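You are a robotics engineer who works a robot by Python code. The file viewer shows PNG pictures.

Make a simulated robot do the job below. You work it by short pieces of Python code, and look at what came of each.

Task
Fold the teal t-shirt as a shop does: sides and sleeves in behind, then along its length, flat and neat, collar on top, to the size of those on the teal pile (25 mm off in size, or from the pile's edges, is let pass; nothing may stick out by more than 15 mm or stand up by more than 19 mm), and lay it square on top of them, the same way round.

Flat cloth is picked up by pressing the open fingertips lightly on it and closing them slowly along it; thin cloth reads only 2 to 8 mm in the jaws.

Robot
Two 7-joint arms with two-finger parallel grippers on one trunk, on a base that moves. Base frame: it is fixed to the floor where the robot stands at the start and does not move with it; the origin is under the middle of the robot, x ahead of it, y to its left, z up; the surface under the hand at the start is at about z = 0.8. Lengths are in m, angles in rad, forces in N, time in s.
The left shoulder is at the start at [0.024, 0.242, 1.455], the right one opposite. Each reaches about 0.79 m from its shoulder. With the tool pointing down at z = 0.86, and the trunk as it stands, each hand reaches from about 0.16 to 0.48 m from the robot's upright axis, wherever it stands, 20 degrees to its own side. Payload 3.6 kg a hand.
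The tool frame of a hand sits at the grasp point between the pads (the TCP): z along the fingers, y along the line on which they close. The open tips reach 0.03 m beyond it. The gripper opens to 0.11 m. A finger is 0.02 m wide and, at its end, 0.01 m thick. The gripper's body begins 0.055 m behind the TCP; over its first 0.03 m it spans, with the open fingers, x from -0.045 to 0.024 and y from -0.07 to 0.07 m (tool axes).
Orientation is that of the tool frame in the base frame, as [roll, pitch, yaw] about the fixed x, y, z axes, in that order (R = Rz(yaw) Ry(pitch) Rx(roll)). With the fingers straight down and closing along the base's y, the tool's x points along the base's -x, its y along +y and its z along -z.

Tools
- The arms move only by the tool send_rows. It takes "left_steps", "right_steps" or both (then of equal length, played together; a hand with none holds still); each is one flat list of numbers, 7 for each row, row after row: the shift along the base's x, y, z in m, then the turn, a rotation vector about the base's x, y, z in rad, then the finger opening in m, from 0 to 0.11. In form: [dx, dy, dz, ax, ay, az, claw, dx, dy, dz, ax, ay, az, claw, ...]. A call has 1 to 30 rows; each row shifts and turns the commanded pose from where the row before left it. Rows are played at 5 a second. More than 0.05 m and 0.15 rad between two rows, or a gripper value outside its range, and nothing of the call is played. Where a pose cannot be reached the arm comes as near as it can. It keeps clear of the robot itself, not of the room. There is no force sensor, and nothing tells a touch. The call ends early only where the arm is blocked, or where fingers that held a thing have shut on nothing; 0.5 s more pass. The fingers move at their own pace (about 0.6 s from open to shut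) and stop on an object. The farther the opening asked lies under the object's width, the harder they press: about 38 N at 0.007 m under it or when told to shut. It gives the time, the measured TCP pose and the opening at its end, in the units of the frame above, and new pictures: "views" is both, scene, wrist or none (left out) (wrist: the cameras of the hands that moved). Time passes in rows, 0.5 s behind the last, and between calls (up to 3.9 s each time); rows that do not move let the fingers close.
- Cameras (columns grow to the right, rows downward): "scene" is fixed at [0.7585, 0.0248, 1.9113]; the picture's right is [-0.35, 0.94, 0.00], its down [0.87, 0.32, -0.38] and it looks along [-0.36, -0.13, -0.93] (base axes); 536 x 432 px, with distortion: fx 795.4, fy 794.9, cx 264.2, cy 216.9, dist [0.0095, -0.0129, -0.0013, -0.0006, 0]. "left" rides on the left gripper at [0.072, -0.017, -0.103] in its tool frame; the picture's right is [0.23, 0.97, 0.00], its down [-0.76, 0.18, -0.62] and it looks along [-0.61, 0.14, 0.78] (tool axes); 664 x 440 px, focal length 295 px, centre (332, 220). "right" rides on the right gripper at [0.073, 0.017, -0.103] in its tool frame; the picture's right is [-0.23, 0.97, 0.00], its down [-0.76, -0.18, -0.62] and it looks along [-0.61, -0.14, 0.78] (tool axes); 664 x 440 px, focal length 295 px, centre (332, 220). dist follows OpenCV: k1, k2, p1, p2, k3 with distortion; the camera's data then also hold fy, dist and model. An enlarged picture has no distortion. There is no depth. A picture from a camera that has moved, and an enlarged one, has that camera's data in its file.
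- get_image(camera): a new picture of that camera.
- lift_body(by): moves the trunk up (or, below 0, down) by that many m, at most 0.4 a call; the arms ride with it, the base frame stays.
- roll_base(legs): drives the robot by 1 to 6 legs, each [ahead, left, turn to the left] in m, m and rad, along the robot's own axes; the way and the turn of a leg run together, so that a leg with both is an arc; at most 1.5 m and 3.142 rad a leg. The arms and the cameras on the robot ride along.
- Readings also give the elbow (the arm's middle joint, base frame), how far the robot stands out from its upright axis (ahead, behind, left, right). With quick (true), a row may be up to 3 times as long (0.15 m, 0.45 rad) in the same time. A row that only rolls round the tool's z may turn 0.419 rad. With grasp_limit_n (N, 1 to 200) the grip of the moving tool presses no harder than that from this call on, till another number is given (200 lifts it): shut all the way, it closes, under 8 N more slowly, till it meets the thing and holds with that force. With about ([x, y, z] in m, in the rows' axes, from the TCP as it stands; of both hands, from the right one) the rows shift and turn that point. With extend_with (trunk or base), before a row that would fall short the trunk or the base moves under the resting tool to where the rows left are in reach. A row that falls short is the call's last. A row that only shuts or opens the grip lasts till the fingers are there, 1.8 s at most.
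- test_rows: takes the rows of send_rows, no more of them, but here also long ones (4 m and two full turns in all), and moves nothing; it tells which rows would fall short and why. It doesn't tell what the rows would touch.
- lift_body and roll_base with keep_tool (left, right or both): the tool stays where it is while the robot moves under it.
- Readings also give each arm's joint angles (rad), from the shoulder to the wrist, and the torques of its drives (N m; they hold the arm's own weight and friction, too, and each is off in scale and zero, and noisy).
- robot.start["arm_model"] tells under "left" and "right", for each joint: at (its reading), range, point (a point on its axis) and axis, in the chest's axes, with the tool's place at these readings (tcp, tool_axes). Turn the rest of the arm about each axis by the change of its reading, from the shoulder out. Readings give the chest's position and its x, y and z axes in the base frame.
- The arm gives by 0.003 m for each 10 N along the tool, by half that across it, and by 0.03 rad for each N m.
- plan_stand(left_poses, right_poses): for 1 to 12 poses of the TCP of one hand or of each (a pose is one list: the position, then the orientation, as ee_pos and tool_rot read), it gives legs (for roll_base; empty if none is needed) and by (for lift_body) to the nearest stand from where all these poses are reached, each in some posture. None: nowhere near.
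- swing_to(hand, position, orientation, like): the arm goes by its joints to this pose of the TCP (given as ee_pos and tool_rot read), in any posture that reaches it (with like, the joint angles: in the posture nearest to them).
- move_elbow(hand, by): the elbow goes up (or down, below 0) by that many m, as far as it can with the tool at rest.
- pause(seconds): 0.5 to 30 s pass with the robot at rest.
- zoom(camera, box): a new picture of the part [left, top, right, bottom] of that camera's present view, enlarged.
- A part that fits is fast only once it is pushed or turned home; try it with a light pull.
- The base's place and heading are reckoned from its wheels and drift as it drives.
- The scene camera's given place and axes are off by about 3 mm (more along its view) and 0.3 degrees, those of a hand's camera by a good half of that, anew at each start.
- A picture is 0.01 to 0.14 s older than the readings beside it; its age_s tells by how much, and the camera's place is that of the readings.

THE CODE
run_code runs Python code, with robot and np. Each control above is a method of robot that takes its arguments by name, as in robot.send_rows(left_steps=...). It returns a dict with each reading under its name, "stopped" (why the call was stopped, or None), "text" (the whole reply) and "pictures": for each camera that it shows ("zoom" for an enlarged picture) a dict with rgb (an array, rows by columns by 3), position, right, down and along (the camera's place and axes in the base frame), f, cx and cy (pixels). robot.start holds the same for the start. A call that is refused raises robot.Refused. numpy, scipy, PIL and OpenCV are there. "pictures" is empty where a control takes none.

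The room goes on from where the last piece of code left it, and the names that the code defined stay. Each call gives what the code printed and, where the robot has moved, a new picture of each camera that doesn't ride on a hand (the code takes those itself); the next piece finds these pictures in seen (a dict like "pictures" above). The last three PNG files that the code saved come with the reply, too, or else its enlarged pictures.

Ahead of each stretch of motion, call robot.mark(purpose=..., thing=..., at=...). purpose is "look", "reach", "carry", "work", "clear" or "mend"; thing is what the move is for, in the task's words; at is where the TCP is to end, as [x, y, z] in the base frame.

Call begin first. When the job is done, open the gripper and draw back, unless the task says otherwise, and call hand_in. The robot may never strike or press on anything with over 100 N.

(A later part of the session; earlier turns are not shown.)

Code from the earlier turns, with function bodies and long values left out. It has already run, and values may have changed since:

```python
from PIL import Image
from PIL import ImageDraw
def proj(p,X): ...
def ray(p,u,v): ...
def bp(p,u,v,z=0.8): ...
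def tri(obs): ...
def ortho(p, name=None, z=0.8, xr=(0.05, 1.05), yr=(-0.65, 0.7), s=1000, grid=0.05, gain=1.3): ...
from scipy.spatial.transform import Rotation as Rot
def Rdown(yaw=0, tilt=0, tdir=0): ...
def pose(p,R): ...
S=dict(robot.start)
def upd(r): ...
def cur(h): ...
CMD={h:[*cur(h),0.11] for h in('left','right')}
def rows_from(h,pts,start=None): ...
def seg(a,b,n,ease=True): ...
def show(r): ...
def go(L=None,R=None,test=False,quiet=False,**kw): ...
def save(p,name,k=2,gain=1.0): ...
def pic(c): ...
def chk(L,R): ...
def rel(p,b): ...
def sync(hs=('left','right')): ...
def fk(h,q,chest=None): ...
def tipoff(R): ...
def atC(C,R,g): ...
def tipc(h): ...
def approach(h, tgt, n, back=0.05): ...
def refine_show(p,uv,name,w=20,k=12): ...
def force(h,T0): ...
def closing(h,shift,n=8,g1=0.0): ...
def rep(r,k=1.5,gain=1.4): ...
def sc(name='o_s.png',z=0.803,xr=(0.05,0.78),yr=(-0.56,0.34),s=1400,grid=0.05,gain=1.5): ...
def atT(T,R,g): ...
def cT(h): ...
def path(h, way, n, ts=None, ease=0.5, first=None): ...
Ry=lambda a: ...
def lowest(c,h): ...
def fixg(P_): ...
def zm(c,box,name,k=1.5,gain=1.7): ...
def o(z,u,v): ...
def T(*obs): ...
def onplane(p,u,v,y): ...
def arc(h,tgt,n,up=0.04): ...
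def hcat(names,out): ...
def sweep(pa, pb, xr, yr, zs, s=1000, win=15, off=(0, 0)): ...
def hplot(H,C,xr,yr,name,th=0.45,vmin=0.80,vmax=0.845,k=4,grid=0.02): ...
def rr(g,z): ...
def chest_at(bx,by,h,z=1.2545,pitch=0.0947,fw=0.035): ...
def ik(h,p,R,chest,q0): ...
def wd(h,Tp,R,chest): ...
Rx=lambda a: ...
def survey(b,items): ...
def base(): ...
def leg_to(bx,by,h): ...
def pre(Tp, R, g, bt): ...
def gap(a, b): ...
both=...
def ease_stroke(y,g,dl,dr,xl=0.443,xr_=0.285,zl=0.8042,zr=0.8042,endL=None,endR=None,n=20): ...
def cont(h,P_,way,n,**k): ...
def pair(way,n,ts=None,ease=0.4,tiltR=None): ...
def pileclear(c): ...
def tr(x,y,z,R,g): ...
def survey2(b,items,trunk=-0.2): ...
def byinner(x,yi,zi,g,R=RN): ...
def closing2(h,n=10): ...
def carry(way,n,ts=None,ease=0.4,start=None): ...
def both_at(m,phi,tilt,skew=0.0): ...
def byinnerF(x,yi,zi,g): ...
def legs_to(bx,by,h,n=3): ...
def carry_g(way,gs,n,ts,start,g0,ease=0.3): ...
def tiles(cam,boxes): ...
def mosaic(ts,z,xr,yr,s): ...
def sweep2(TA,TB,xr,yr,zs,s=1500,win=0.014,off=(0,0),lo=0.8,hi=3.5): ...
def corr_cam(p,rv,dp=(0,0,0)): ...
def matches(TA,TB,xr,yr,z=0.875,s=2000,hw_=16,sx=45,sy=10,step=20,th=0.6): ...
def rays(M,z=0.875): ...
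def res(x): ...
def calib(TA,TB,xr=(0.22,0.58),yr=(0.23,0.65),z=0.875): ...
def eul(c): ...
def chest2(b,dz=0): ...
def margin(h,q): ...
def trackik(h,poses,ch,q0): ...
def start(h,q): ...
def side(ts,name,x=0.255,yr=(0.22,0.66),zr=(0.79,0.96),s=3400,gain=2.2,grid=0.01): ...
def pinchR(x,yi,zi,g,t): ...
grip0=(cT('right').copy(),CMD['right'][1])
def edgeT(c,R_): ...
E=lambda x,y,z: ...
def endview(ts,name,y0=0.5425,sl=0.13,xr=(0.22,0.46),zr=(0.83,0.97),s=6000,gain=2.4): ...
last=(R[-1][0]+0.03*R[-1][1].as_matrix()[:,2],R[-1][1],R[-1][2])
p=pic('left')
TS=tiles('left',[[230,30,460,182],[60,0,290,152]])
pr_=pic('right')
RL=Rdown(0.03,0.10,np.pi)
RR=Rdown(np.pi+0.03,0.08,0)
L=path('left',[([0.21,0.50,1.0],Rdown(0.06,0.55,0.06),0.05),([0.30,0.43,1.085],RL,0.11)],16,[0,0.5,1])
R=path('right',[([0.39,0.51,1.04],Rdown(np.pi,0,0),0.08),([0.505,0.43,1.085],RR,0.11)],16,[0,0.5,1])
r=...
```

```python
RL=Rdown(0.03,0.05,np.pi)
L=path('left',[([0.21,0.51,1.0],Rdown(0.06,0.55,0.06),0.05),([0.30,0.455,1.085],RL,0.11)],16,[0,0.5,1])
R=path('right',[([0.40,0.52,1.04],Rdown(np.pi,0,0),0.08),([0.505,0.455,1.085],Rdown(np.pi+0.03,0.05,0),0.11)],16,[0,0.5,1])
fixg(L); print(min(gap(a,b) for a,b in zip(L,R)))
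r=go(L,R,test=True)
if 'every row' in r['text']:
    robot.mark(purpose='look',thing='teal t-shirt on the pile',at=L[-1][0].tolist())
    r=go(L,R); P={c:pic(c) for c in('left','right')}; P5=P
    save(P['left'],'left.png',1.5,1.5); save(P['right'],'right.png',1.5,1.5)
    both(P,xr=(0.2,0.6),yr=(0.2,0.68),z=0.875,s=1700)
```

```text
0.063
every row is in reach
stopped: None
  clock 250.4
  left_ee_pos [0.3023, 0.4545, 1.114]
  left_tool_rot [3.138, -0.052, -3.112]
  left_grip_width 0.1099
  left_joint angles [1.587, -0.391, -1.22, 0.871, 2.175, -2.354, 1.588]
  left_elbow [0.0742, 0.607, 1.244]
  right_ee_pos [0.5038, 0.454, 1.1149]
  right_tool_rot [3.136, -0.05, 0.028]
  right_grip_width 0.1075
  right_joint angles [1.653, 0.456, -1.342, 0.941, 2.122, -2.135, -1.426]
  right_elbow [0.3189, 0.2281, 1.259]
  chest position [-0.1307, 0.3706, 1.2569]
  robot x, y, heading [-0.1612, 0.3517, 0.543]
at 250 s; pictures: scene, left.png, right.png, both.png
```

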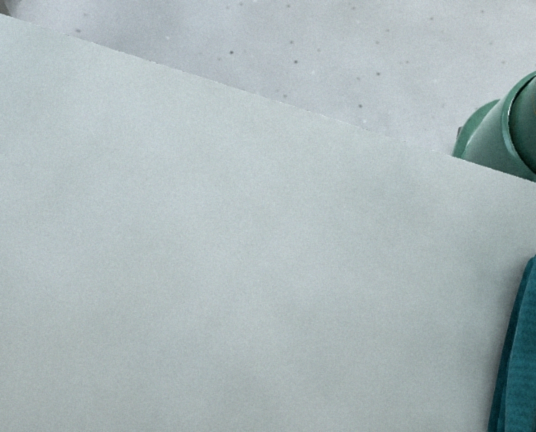

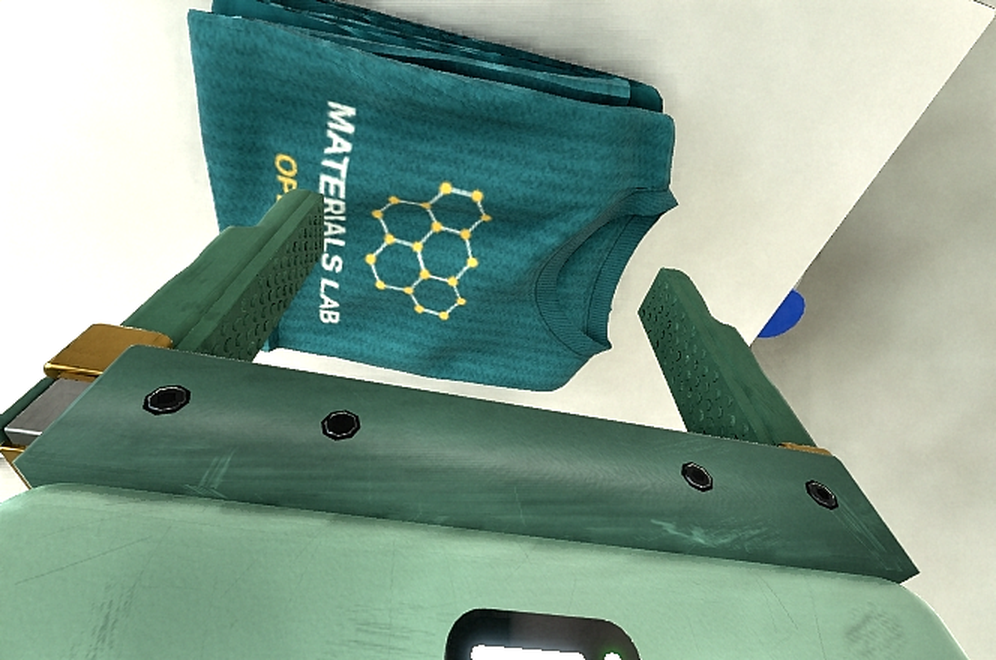

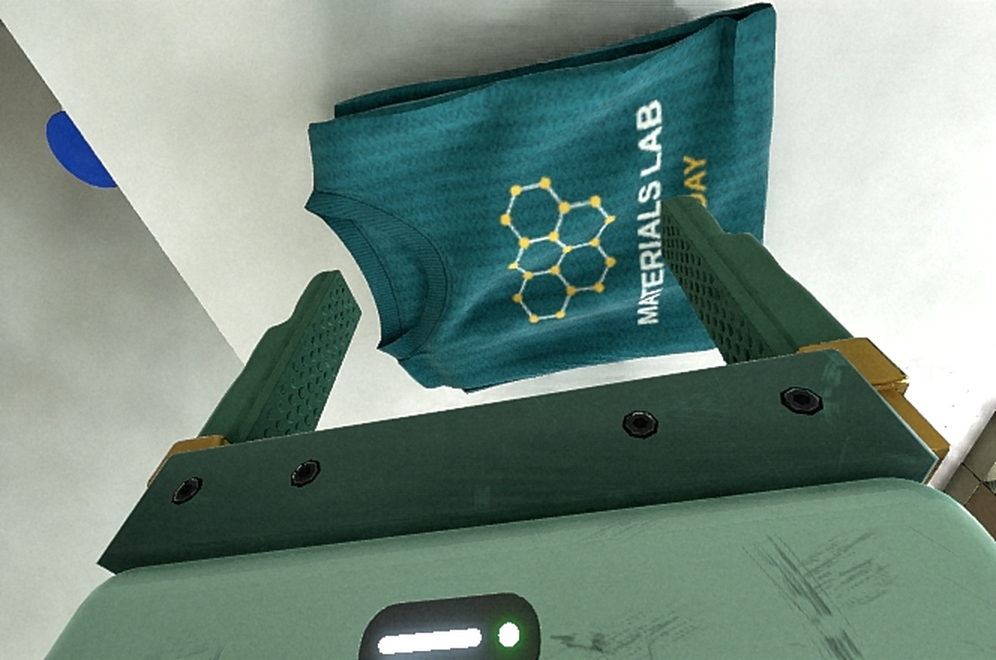

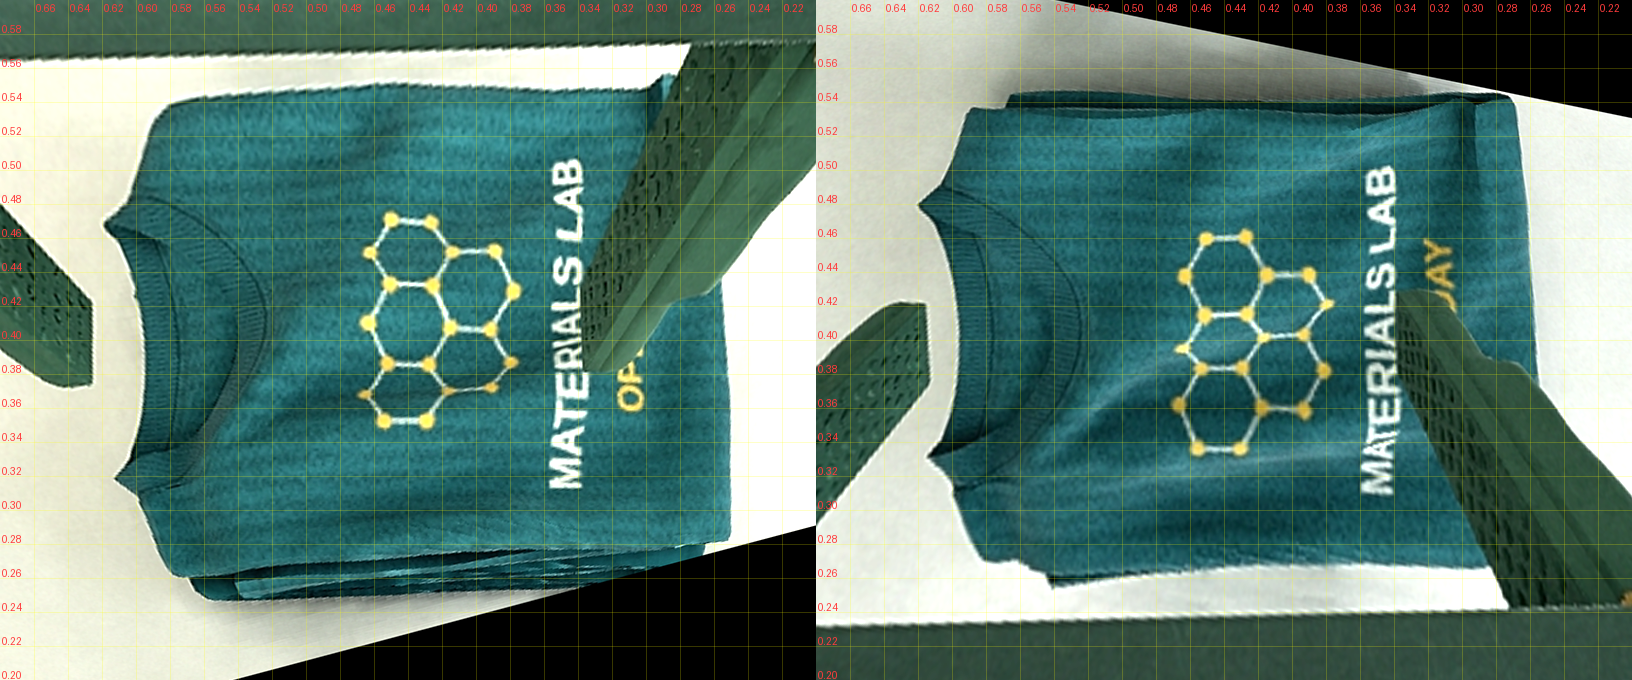

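```python
TL5=tiles('left',[[x,y,x+196,y+130] for x in(115,270) for y in(0,75,150)])
TR5=tiles('right',[[x,y,x+196,y+130] for x in(190,340) for y in(0,75,150)])
TL5c,TR5c,cal5=calib(TL5,TR5)
xr=(0.23,0.57);yr=(0.23,0.65)
H,C=sweep2(TL5c,TR5c,xr,yr,np.arange(0.85,0.908,0.001),s=1500,win=0.012); H5,C5=H,C
hplot(H,C,xr,yr,'h.png',th=0.38,vmin=0.855,vmax=0.90,k=2)
def strip(ts,name,xr,z,yr=(0.23,0.63),s=3800,gain=2.0):
    A,_=mosaic(ts,z,xr,yr,s); im=Image.fromarray((255*np.clip(A*gain/255,0,1)**0.8).astype('u1')); d=ImageDraw.Draw(im,'RGBA')
    for x in np.arange(np.ceil(xr[0]/.01)*.01,xr[1],.01):
        r=(xr[1]-x)*s; d.line([(0,r),(im.width,r)],fill=(255,200,0,60)); d.text((2,r-11),f'{x:.2f}',fill=(255,60,60,255))
    for y in np.arange(np.ceil(yr[0]/.02)*.02,yr[1],.02):
        c=(yr[1]-y)*s; d.line([(c,0),(c,im.height)],fill=(255,200,0,60)); d.text((c+2,2),f'{y:.2f}',fill=(255,60,60,255))
    return im
def edges(TL_,TR_,name='edges.png'):
    a=strip(TR_,None,(0.50,0.57),0.875); b=strip(TL_,None,(0.23,0.31),0.875); im=Image.new('RGB',(a.width,a.height+b.height+8)); im.paste(a,(0,0)); im.paste(b,(0,a.height+8)); im.save(name)
edges(TL5,TR5); print(P5['left']['position'],P5['right']['position'])
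```

```text
299 [ 0.0041 -0.0051 -0.0038  0.0008  0.0016  0.0023] 0.097 mm
[0.2353 0.435  1.2219] [0.5723 0.4384 1.2217]
at 250 s; pictures: h.png, edges.png
```

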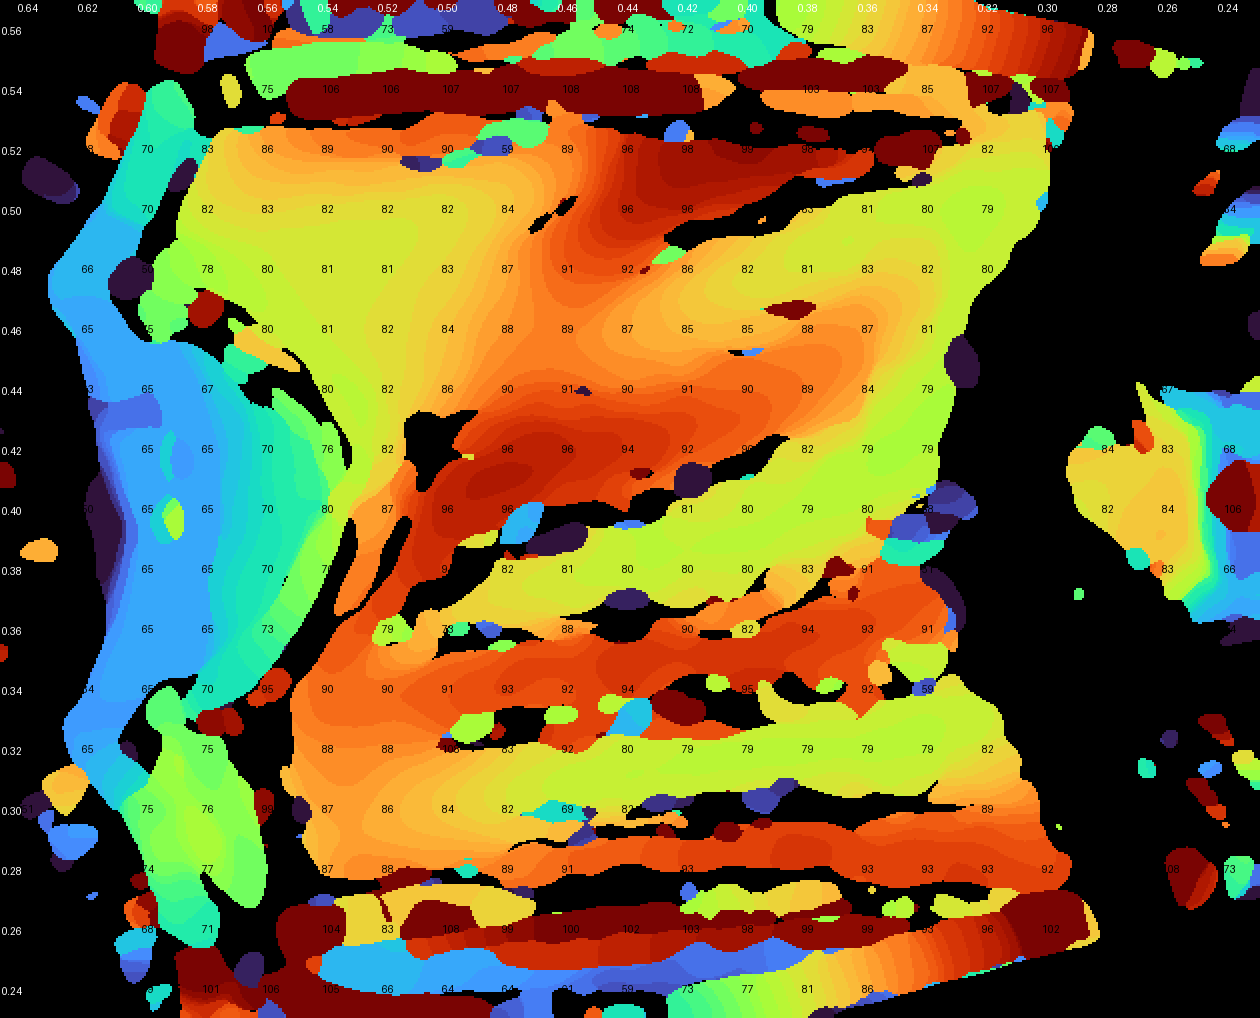

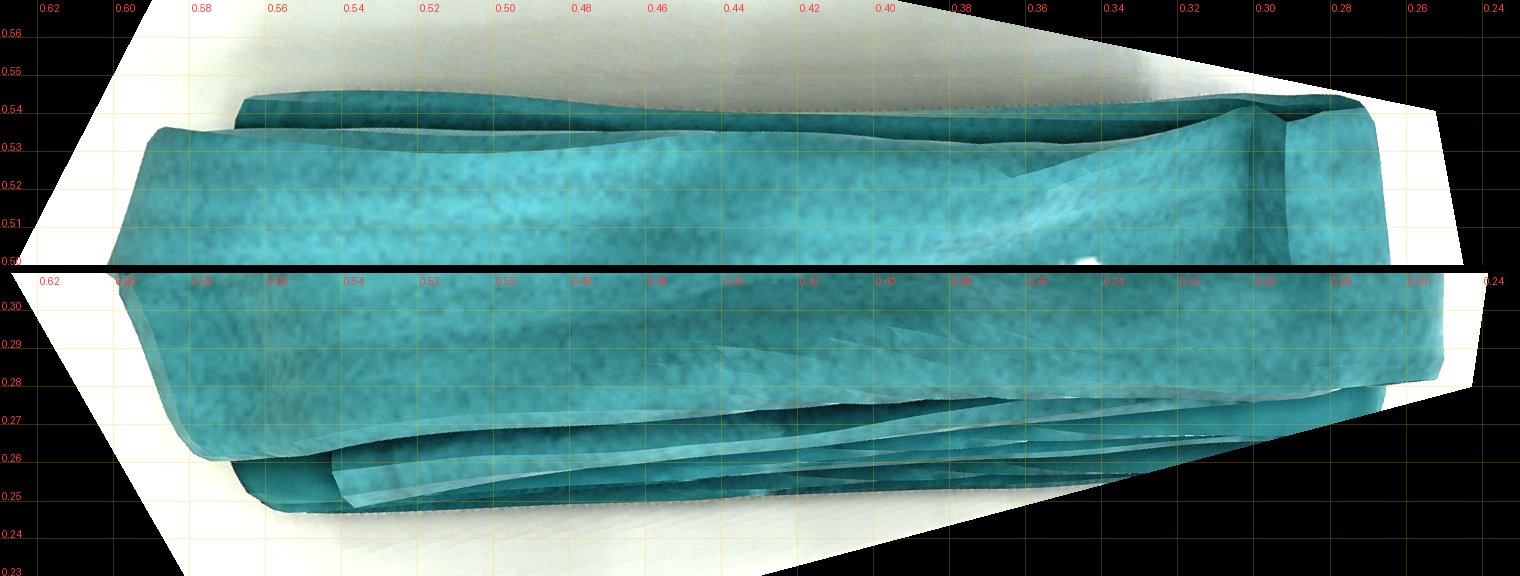

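```python
DL=Rdown(0.05,0,0); DR=Rdown(np.pi+0.03,0,0)
def spread(yl,yr_,xl,xr_,dl,dr,zl,zr,g=0.09,n=22,up=0.93):
    ts=[0,0.30,0.45,0.52,0.78,0.86,1]
    L=path('left',[([xl,yl,0.905],DL,g),([xl,yl,zl+0.001],DL,g),([xl-0.001,yl,zl],DL,g),([xl-dl,yl,zl],DL,g),([xl-dl,yl,zl+0.012],DL,g),([xl-dl,yl,up],DL,g)],n,ts,ease=0.1)
    R=path('right',[([xr_,yr_,0.905],DR,g),([xr_,yr_,zr+0.001],DR,g),([xr_+0.001,yr_,zr],DR,g),([xr_+dr,yr_,zr],DR,g),([xr_+dr,yr_,zr+0.012],DR,g),([xr_+dr,yr_,up],DR,g)],n,ts,ease=0.1)
    return L,R
L,R=spread(0.46,0.46,0.308,0.492,0.016,0.012,0.871,0.872,n=28)
print(min(gap(a,b) for a,b in zip(L,R))); r=go(L,R,test=True)
for yy in(0.36,0.33):
    L_,R_=spread(yy,yy,0.315,0.492,0.016,0.012,0.871,0.872,n=28); r=go(L_,R_,test=True)
```

```text
0.059
every row is in reach
left hand would fall short: row 2, 3, 4, 5, 6, 7, 8 (row 2: joint 2 at its end (1 is at the shoulder); short by 0.026 m and 0.0 rad; no clear posture reaches the last pose from here; it does with the base 0.0 m ahead and -0.1 to the left; it does with the tool turned by [-0.175, -0.192, 0.0] rad about the base axes; with extend_with the robot looks for a place from which the rows are in reach)
left hand would fall short: row 1, 2, 3, 4, 5, 6, 7, 8 (row 1: joint 2 at its end (1 is at the shoulder); short by 0.004 m and 0.0 rad; no clear posture reaches the last pose from here; it does with the base 0.0 m ahead and -0.1 to the left; it does with the tool turned by [-0.349, -0.384, 0.0] rad about the base axes; with extend_with the robot looks for a place from which the rows are in reach)
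at 250 s; pictures: scene
```

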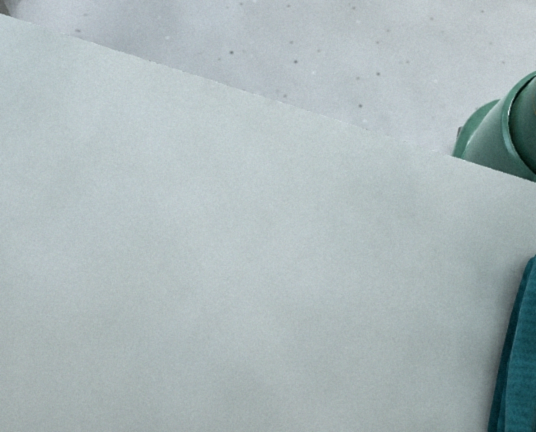

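```python
g=0.09
L=path('left',[([0.31,0.46,0.93],DL,g),([0.31,0.46,0.892],DL,g)],9,[0,0.68,1],ease=0.3); R=path('right',[([0.488,0.46,0.93],DR,g),([0.488,0.46,0.892],DR,g)],9,[0,0.68,1],ease=0.3)
robot.mark(purpose='reach',thing='teal t-shirt (smoothing)',at=L[-1][0].tolist())
r=go(L,R,quiet=True); T0={h:np.array(S[h+'_joint torques']) for h in('left','right')}
Pa={c:pic(c) for c in('left','right')}
L=path('left',[([0.31,0.46,0.8715],DL,g)],4,ease=0.3); R=path('right',[([0.488,0.46,0.8725],DR,g)],4,ease=0.3)
robot.mark(purpose='work',thing='teal t-shirt (smoothing)',at=L[-1][0].tolist())
r=go(L,R,quiet=True); rep(r); print(force('left',T0),force('right',T0))
P={c:pic(c) for c in('left','right')}; Pb=P
save(P['left'],'left.png',1.5,1.6); save(P['right'],'right.png',1.5,1.6)
```

```text
left pos [0.3097, 0.4603, 0.9013] err [-0.0003  0.0003 -0.0002] grip 0.0899
right pos [0.4884, 0.4589, 0.9031] err [ 0.0004 -0.0011  0.0006] grip 0.0901
[-2.3 -1.   3.7] [ 0.2 -0.5  1.7]
at 254 s; pictures: scene, left.png, right.png
```

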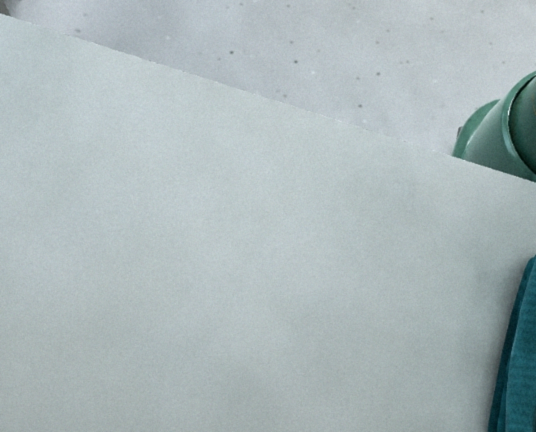

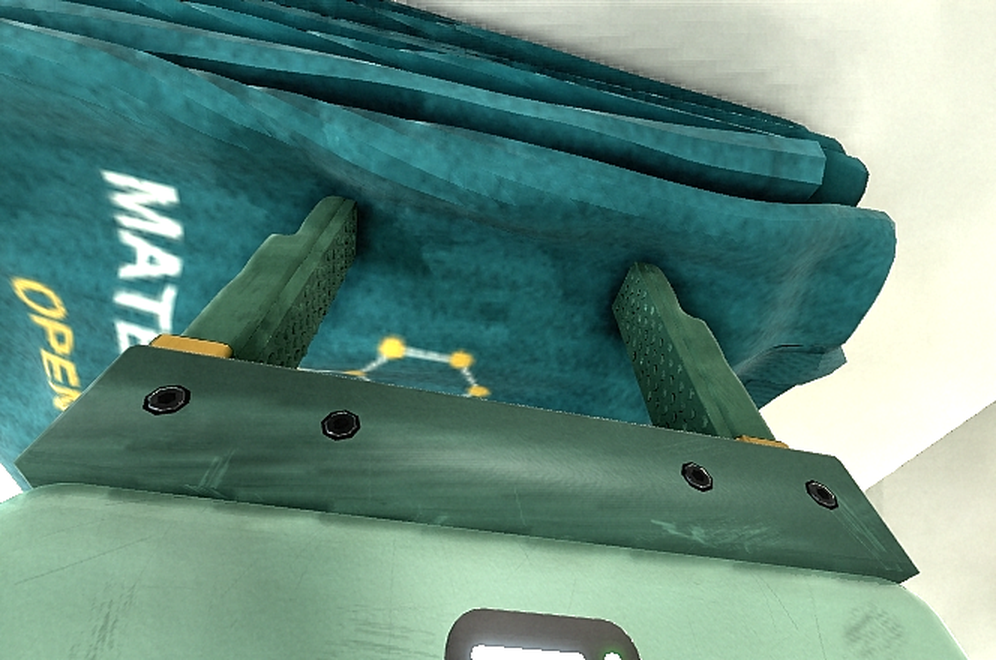

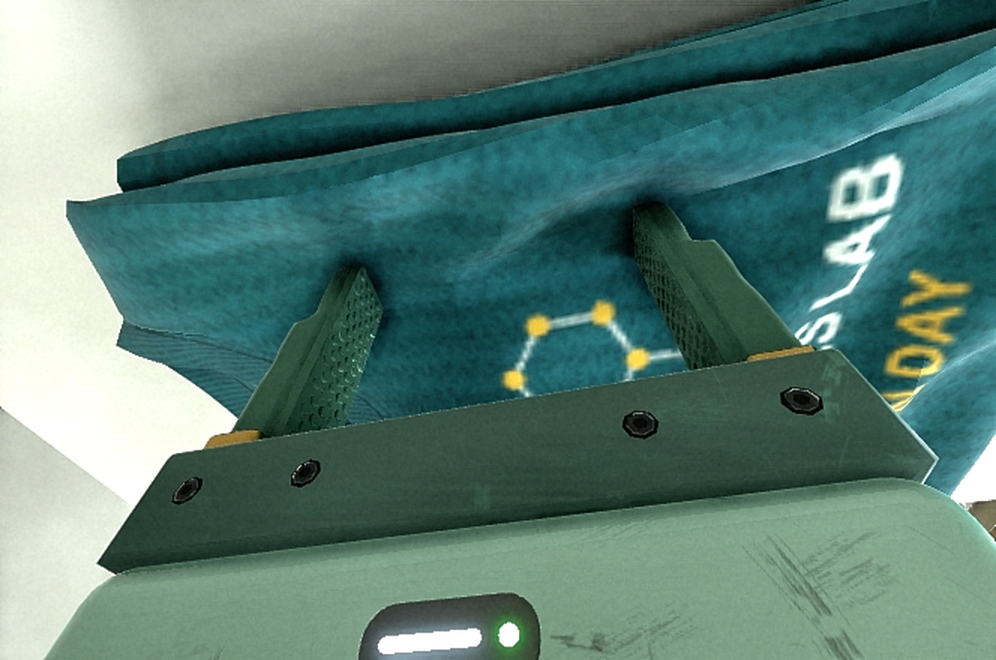

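```python
L=path('left',[([0.309,0.46,0.8705],DL,g),([0.295,0.46,0.8705],DL,g)],7,[0,0.2,1],ease=0.2); R=path('right',[([0.489,0.46,0.871],DR,g),([0.499,0.46,0.871],DR,g)],7,[0,0.2,1],ease=0.2)
robot.mark(purpose='work',thing='teal t-shirt (smoothing)',at=L[-1][0].tolist())
r=go(L,R,quiet=True); rep(r); print(force('left',T0),force('right',T0))
Pc={c:pic(c) for c in('left','right')}
def cmp(Ps,name,z=0.878):
    ims=[]
    for P_ in Ps:
        ims.append(strip([P_['right']],None,(0.44,0.56),z,yr=(0.33,0.62),s=2600,gain=1.7))
    for P_ in Ps:
        ims.append(strip([P_['left']],None,(0.235,0.37),z,yr=(0.33,0.62),s=2600,gain=1.7))
    n=len(Ps); w=ims[0].width; h1=ims[0].height; h2=ims[n].height
    im=Image.new('RGB',(n*(w+6),h1+h2+6))
    for i in range(n): im.paste(ims[i],(i*(w+6),0)); im.paste(ims[n+i],(i*(w+6),h1+6))
    im.save(name)
cmp([Pb,Pc],'cmp.png')
save(Pc['left'],'left.png',1.5,1.6); save(Pc['right'],'right.png',1.5,1.6)
```

```text
left pos [0.2957, 0.4589, 0.9004] err [ 0.0007 -0.0011 -0.0001] grip 0.0899
right pos [0.4992, 0.4589, 0.9019] err [ 0.0002 -0.0011  0.0009] grip 0.0901
[-2.7  1.1  4.3] [-1.3 -0.2  3. ]
at 256 s; pictures: scene, cmp.png, left.png, right.png
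```

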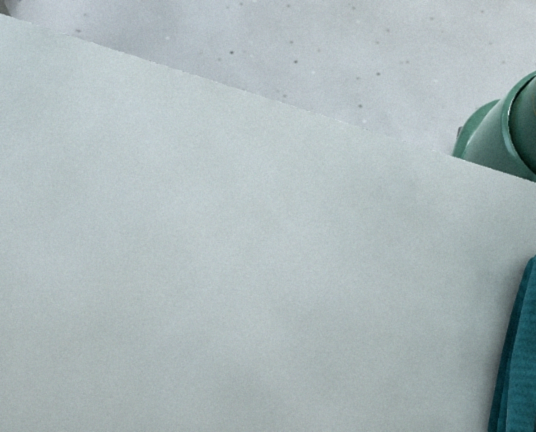

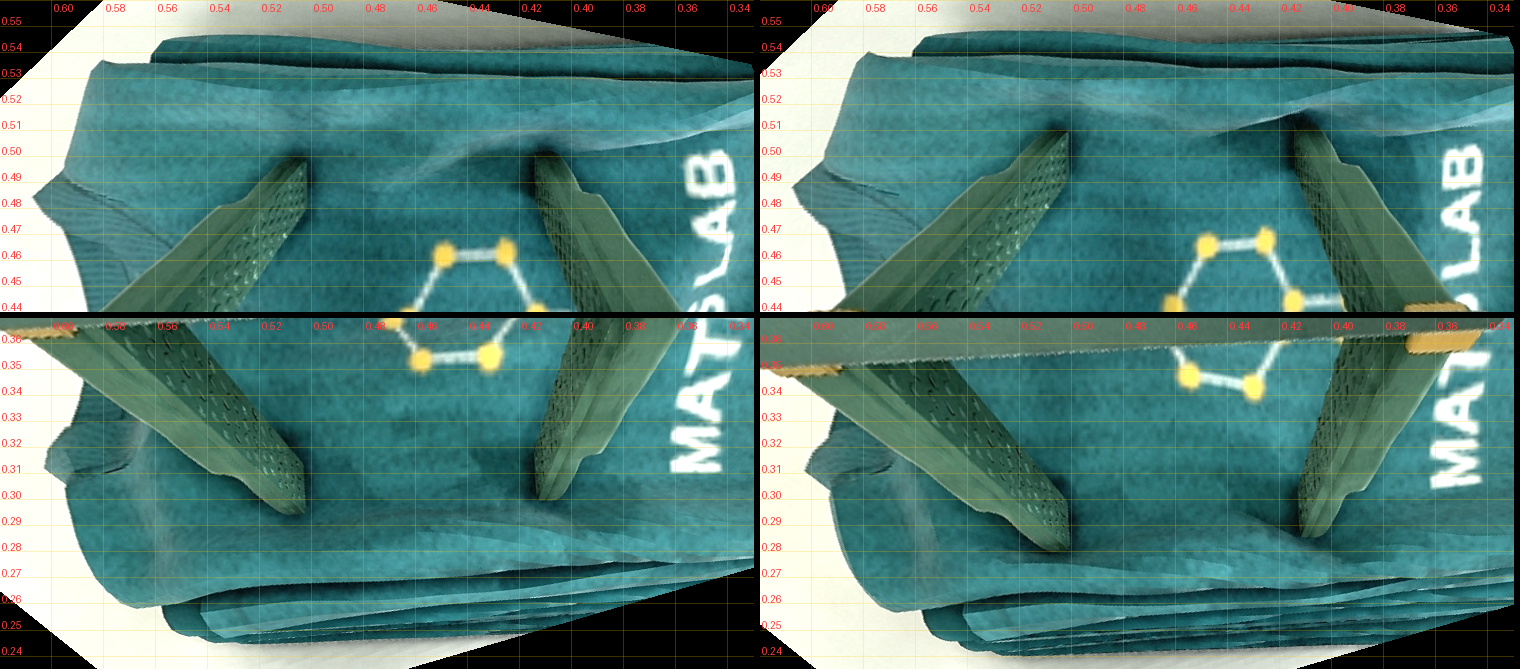

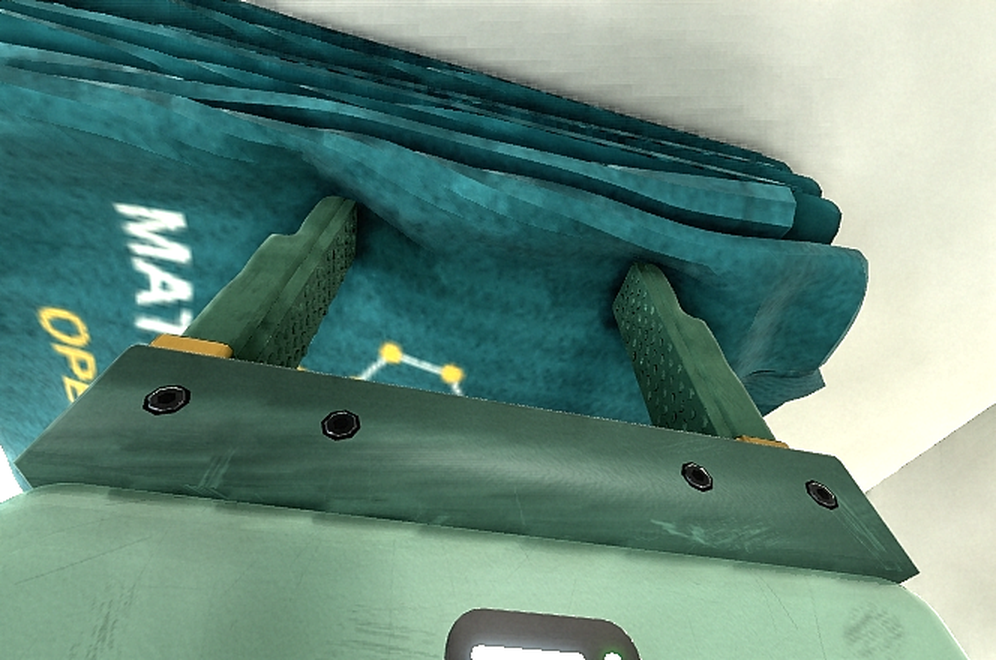

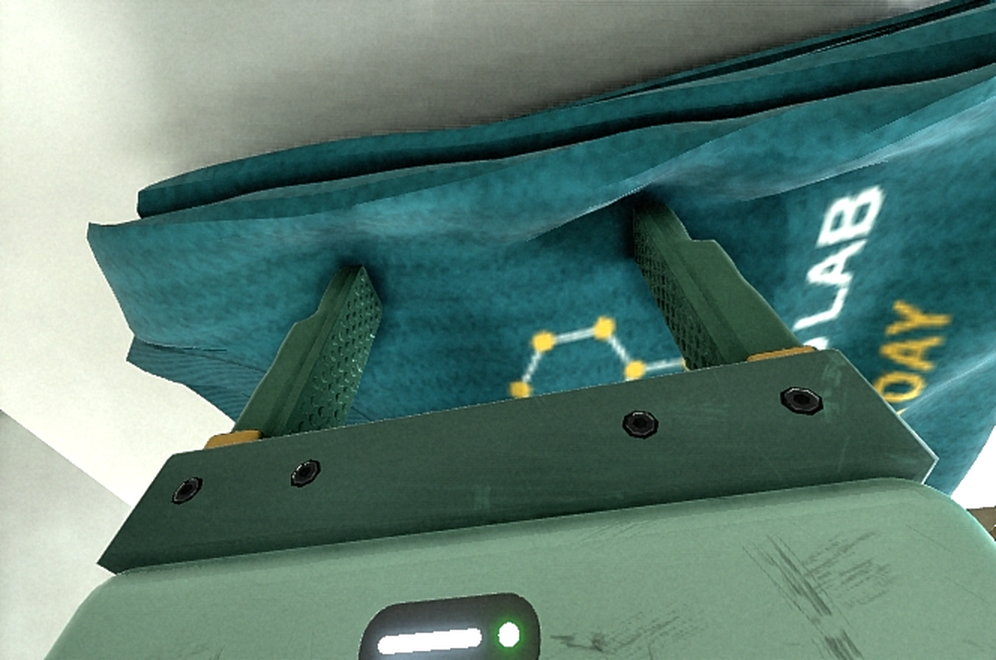

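```python
R=path('right',[([0.499,0.458,0.89],DR,0.09),([0.507,0.435,0.912],DR,0.07),([0.519,0.408,0.905],DR,0.048),([0.521,0.405,0.882],DR,0.046),([0.524,0.405,0.8715],DR,0.046)],14,[0,0.2,0.42,0.62,0.82,1],ease=0.15)
r=go(None,R,test=True)
if 'every row' in r['text']:
    robot.mark(purpose='work',thing='teal t-shirt (pressing the far fold)',at=R[-1][0].tolist())
    r=go(None,R,quiet=True); rep(r); print(force('right',T0))
    p=pic('right'); save(p,'right.png',1.5,1.6); strip([p],None,(0.46,0.57),0.874,yr=(0.28,0.58),s=4000,gain=1.7).save('o.png')
```

```text
every row is in reach
left pos [0.2954, 0.4586, 0.9003] err [ 0.0004 -0.0014 -0.0002] grip 0.0899
right pos [0.5243, 0.4047, 0.9024] err [ 0.0003 -0.0003  0.0009] grip 0.045
[-0.7  0.6  3.3]
at 260 s; pictures: scene, right.png, o.png
```

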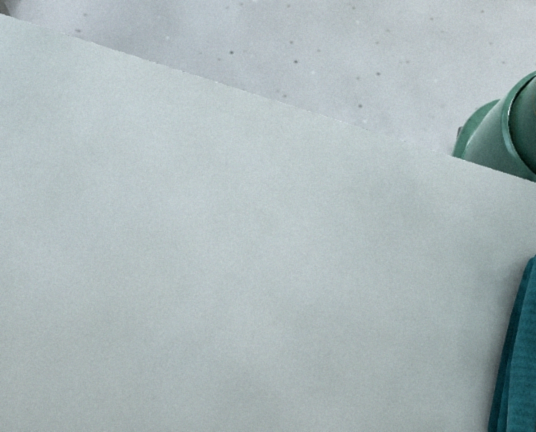

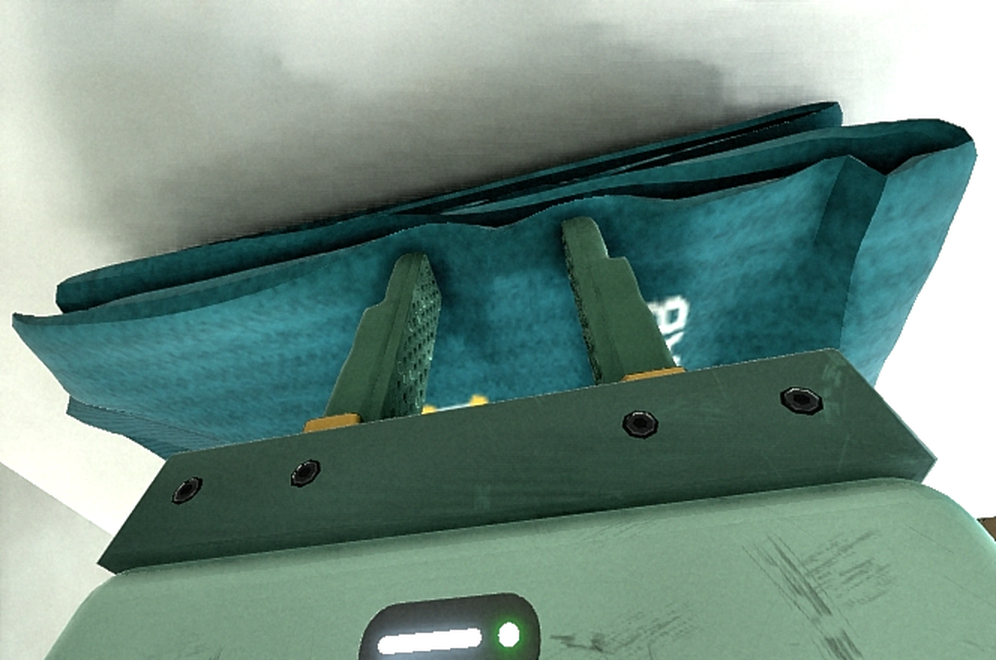

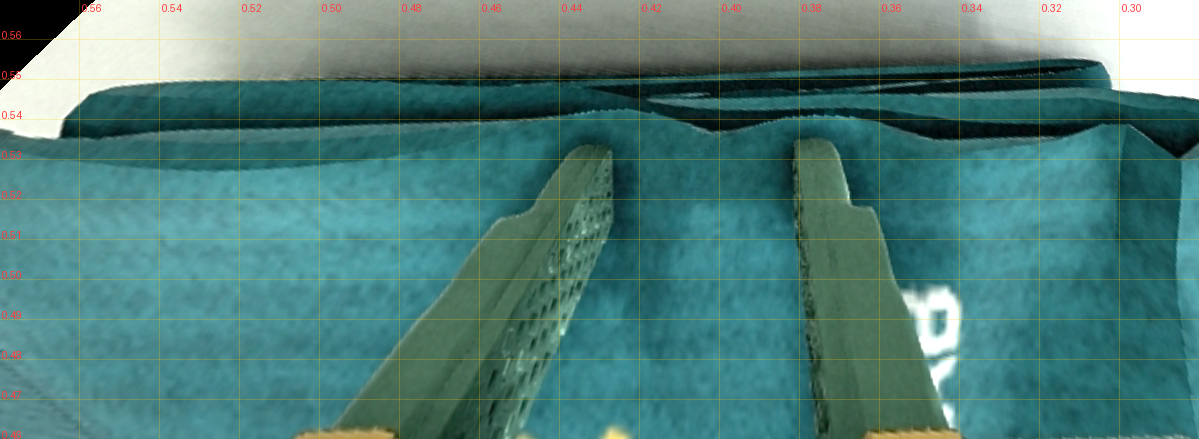

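```python
def overhead(n=14,yc=0.455):
    a=cT('left'); b=cT('right')
    L=path('left',[([a[0],a[1],max(a[2]+0.03,0.92)],CMD['left'][1],CMD['left'][2]),([0.30,yc,1.085],RL,0.11)],n,[0,0.35,1],ease=0.3)
    R=path('right',[([b[0],b[1],max(b[2]+0.03,0.92)],CMD['right'][1],CMD['right'][2]),([0.505,yc,1.085],Rdown(np.pi+0.03,0.05,0),0.11)],n,[0,0.35,1],ease=0.3)
    return fixg(L),fixg(R)
def measure():
    TL_=tiles('left',[[x,y,x+196,y+130] for x in(115,270) for y in(0,75,150)]); TR_=tiles('right',[[x,y,x+196,y+130] for x in(190,340) for y in(0,75,150)])
    a,b,_=calib(TL_,TR_); xr=(0.23,0.57);yr=(0.23,0.65)
    H,C=sweep2(a,b,xr,yr,np.arange(0.85,0.908,0.001),s=1500,win=0.012); hplot(H,C,xr,yr,'h.png',th=0.38,vmin=0.855,vmax=0.90,k=2); edges(TL_,TR_)
    return TL_,TR_,H,C
L,R=overhead(); r=go(L,R,test=True)
if 'every row' in r['text']:
    robot.mark(purpose='look',thing='teal t-shirt on the pile',at=L[-1][0].tolist())
    r=go(L,R,quiet=True); P={c:pic(c) for c in('left','right')}; P6=P
    both(P,xr=(0.2,0.6),yr=(0.2,0.68),z=0.875,s=1700)
    TL6,TR6,H6,C6=measure()
```

```text
every row is in reach
381 [ 0.005  -0.0059 -0.0053  0.0007  0.0021  0.0038] 0.063 mm
at 263 s; pictures: scene, both.png, h.png, edges.png
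```

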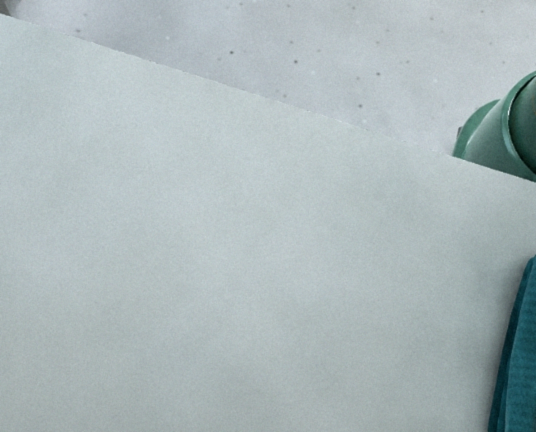

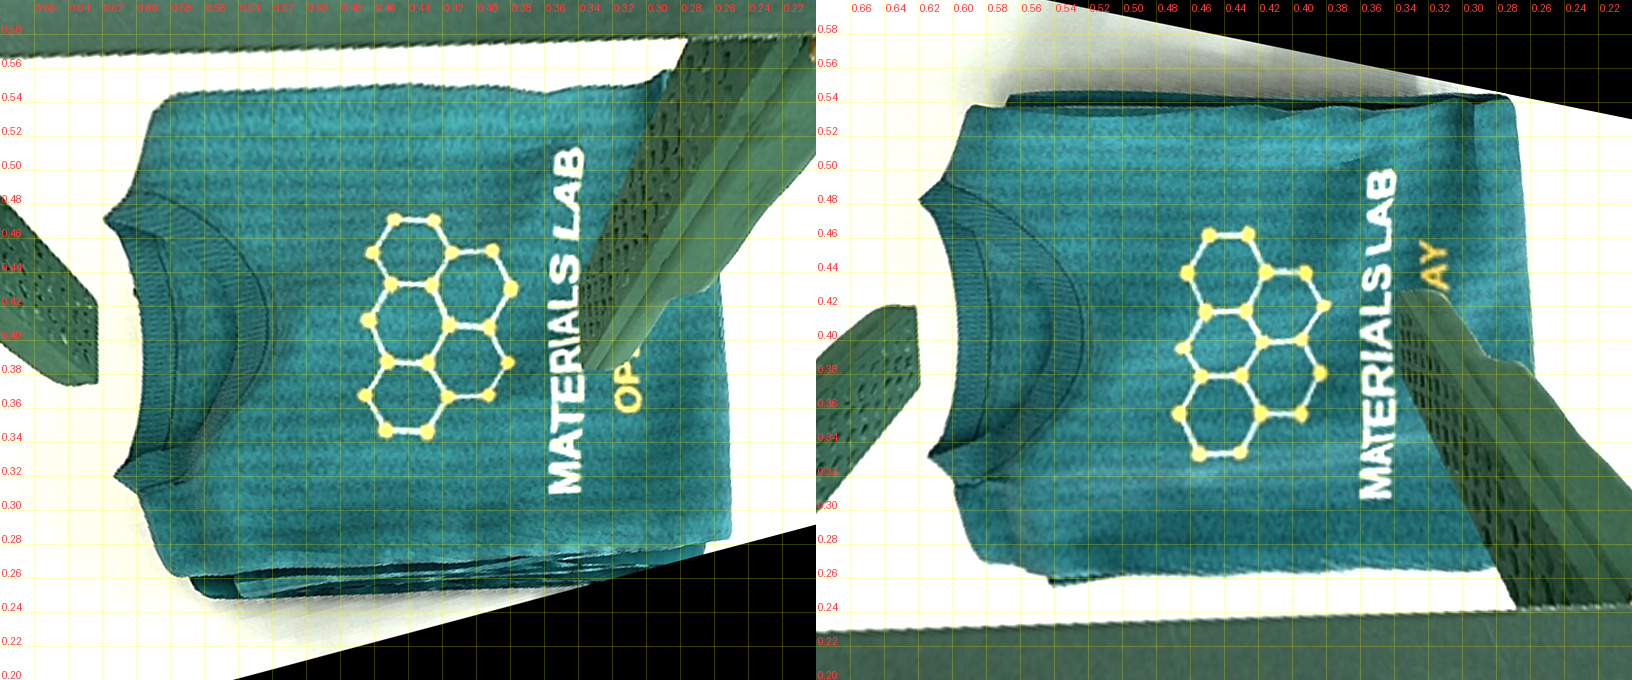

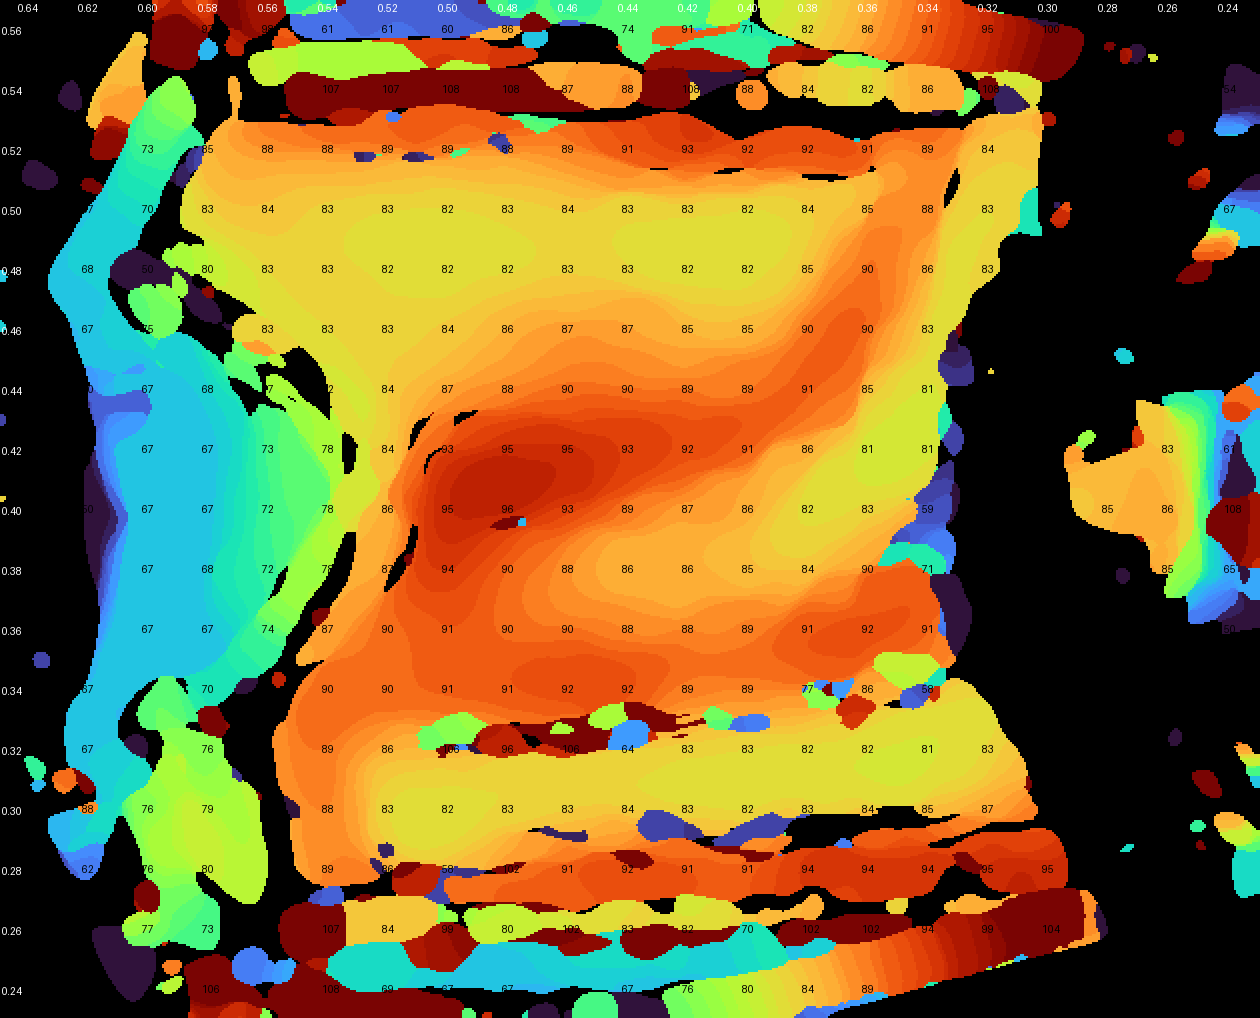

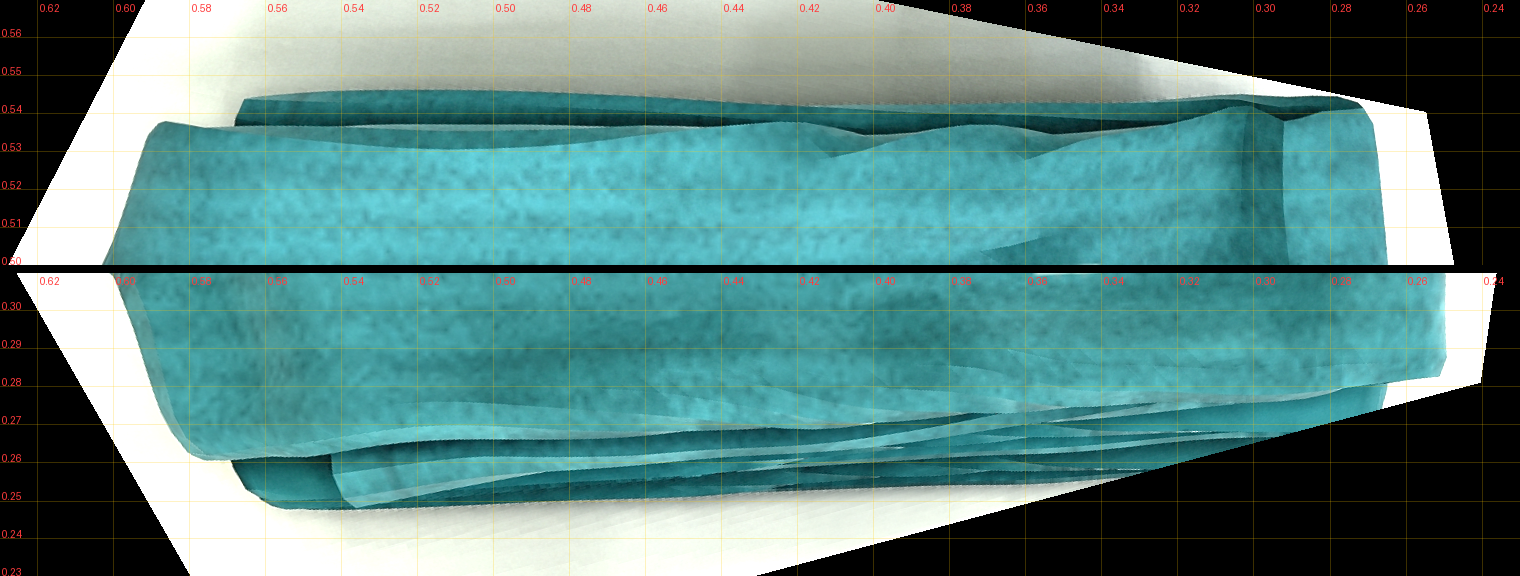

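```python
RLs=Rdown(0.05,0.19,-np.pi/2+0.05); print(RLs.as_matrix().round(2))
gL=0.028
def shoulder(Rr,xr0=0.492):
    ts=[0,0.42,0.62,0.68,1]
    L=path('left',[([0.30,0.535,0.92],RLs,gL),([0.299,0.547,0.868],RLs,gL),([0.297,0.547,0.8668],RLs,gL),([0.279,0.549,0.8668],RLs,gL)],24,ts,ease=0.15)
    R=path('right',[([xr0,0.525,0.92],Rr,0.02),([xr0,0.535,0.8725],Rr,0.02),([xr0+0.001,0.535,0.8712],Rr,0.02),([xr0+0.010,0.535,0.8712],Rr,0.02)],24,ts,ease=0.15)
    return L,R
for Rr in(DR,Rdown(np.pi+0.03,0.2,0.03),Rdown(np.pi+0.03,0.35,0.03)):
    L,R=shoulder(Rr); print(min(gap(a,b) for a,b in zip(L,R))); r=go(L,R,test=True)
L,R=shoulder(DR)
print(robot.plan_stand(left_poses=[eul(L[-1]),eul(L[12])],right_poses=[eul(R[-1]),eul(R[12])])['text'])
```

```text
[[-1.   -0.05  0.01]
 [-0.05  0.98 -0.19]
 [-0.   -0.19 -0.98]]
0.063
right hand would fall short: row 11, 12, 13, 14 (row 11: the arm is stretched; short by 0.015 m and 0.0 rad; the last pose is in reach with the trunk moved by -0.2 m; with extend_with the robot looks for a place from which the rows are in reach)
0.039
every row is in reach
0.011
every row is in reach
legs: [[0.15, 0.0, 0.0]]
by: 0.0
at 263 s; pictures: scene
```

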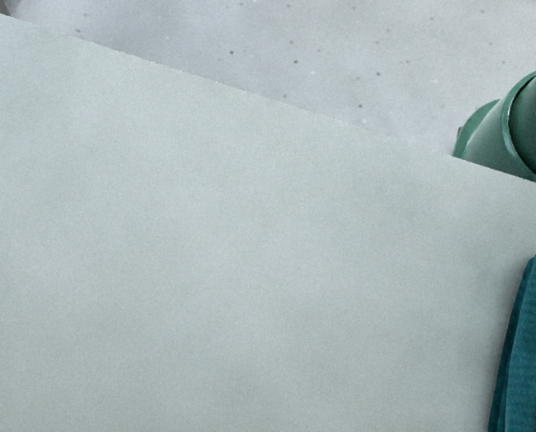

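```python
Rr=Rdown(np.pi+0.03,0.2,0.03); ts=[0,0.42,0.62,0.68,1]
L=path('left',[([0.298,0.535,0.92],RLs,gL),([0.299,0.547,0.869],RLs,gL),([0.297,0.547,0.8678],RLs,gL),([0.279,0.549,0.8678],RLs,gL)],22,ts,ease=0.15)
R=path('right',[([0.497,0.525,0.92],Rr,0.02),([0.495,0.535,0.874],Rr,0.02),([0.496,0.535,0.8727],Rr,0.02),([0.505,0.535,0.8727],Rr,0.02)],22,ts,ease=0.15)
print(min(gap(a,b) for a,b in zip(L,R))); r=go(L,R,test=True)
if 'every row' in r['text']:
    robot.mark(purpose='work',thing='teal t-shirt (smoothing the shoulders)',at=L[-1][0].tolist())
    r=go(L,R,quiet=True); rep(r); Pd={c:pic(c) for c in('left','right')}
    save(Pd['left'],'left.png',1.5,1.6); save(Pd['right'],'right.png',1.5,1.6)
    a=strip([Pd['right']],None,(0.47,0.56),0.875,yr=(0.40,0.64),s=4500,gain=1.7); b=strip([Pd['left']],None,(0.235,0.34),0.872,yr=(0.40,0.64),s=4500,gain=1.7)
    im=Image.new('RGB',(a.width,a.height+b.height+8)); im.paste(a,(0,0)); im.paste(b,(0,a.height+8)); im.save('cmp.png'); print(Pd['left']['position'],Pd['right']['position'])
```

```text
0.044
every row is in reach
left pos [0.2796, 0.554, 0.8971] err [ 0.0009 -0.0007 -0.0002] grip 0.0278
right pos [0.4989, 0.5337, 0.9026] err [-0.0001 -0.0011  0.0005] grip 0.02
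[0.2064 0.5531 1.0026] [0.5506 0.5168 1.0178]
at 268 s; pictures: scene, left.png, right.png, cmp.png
```

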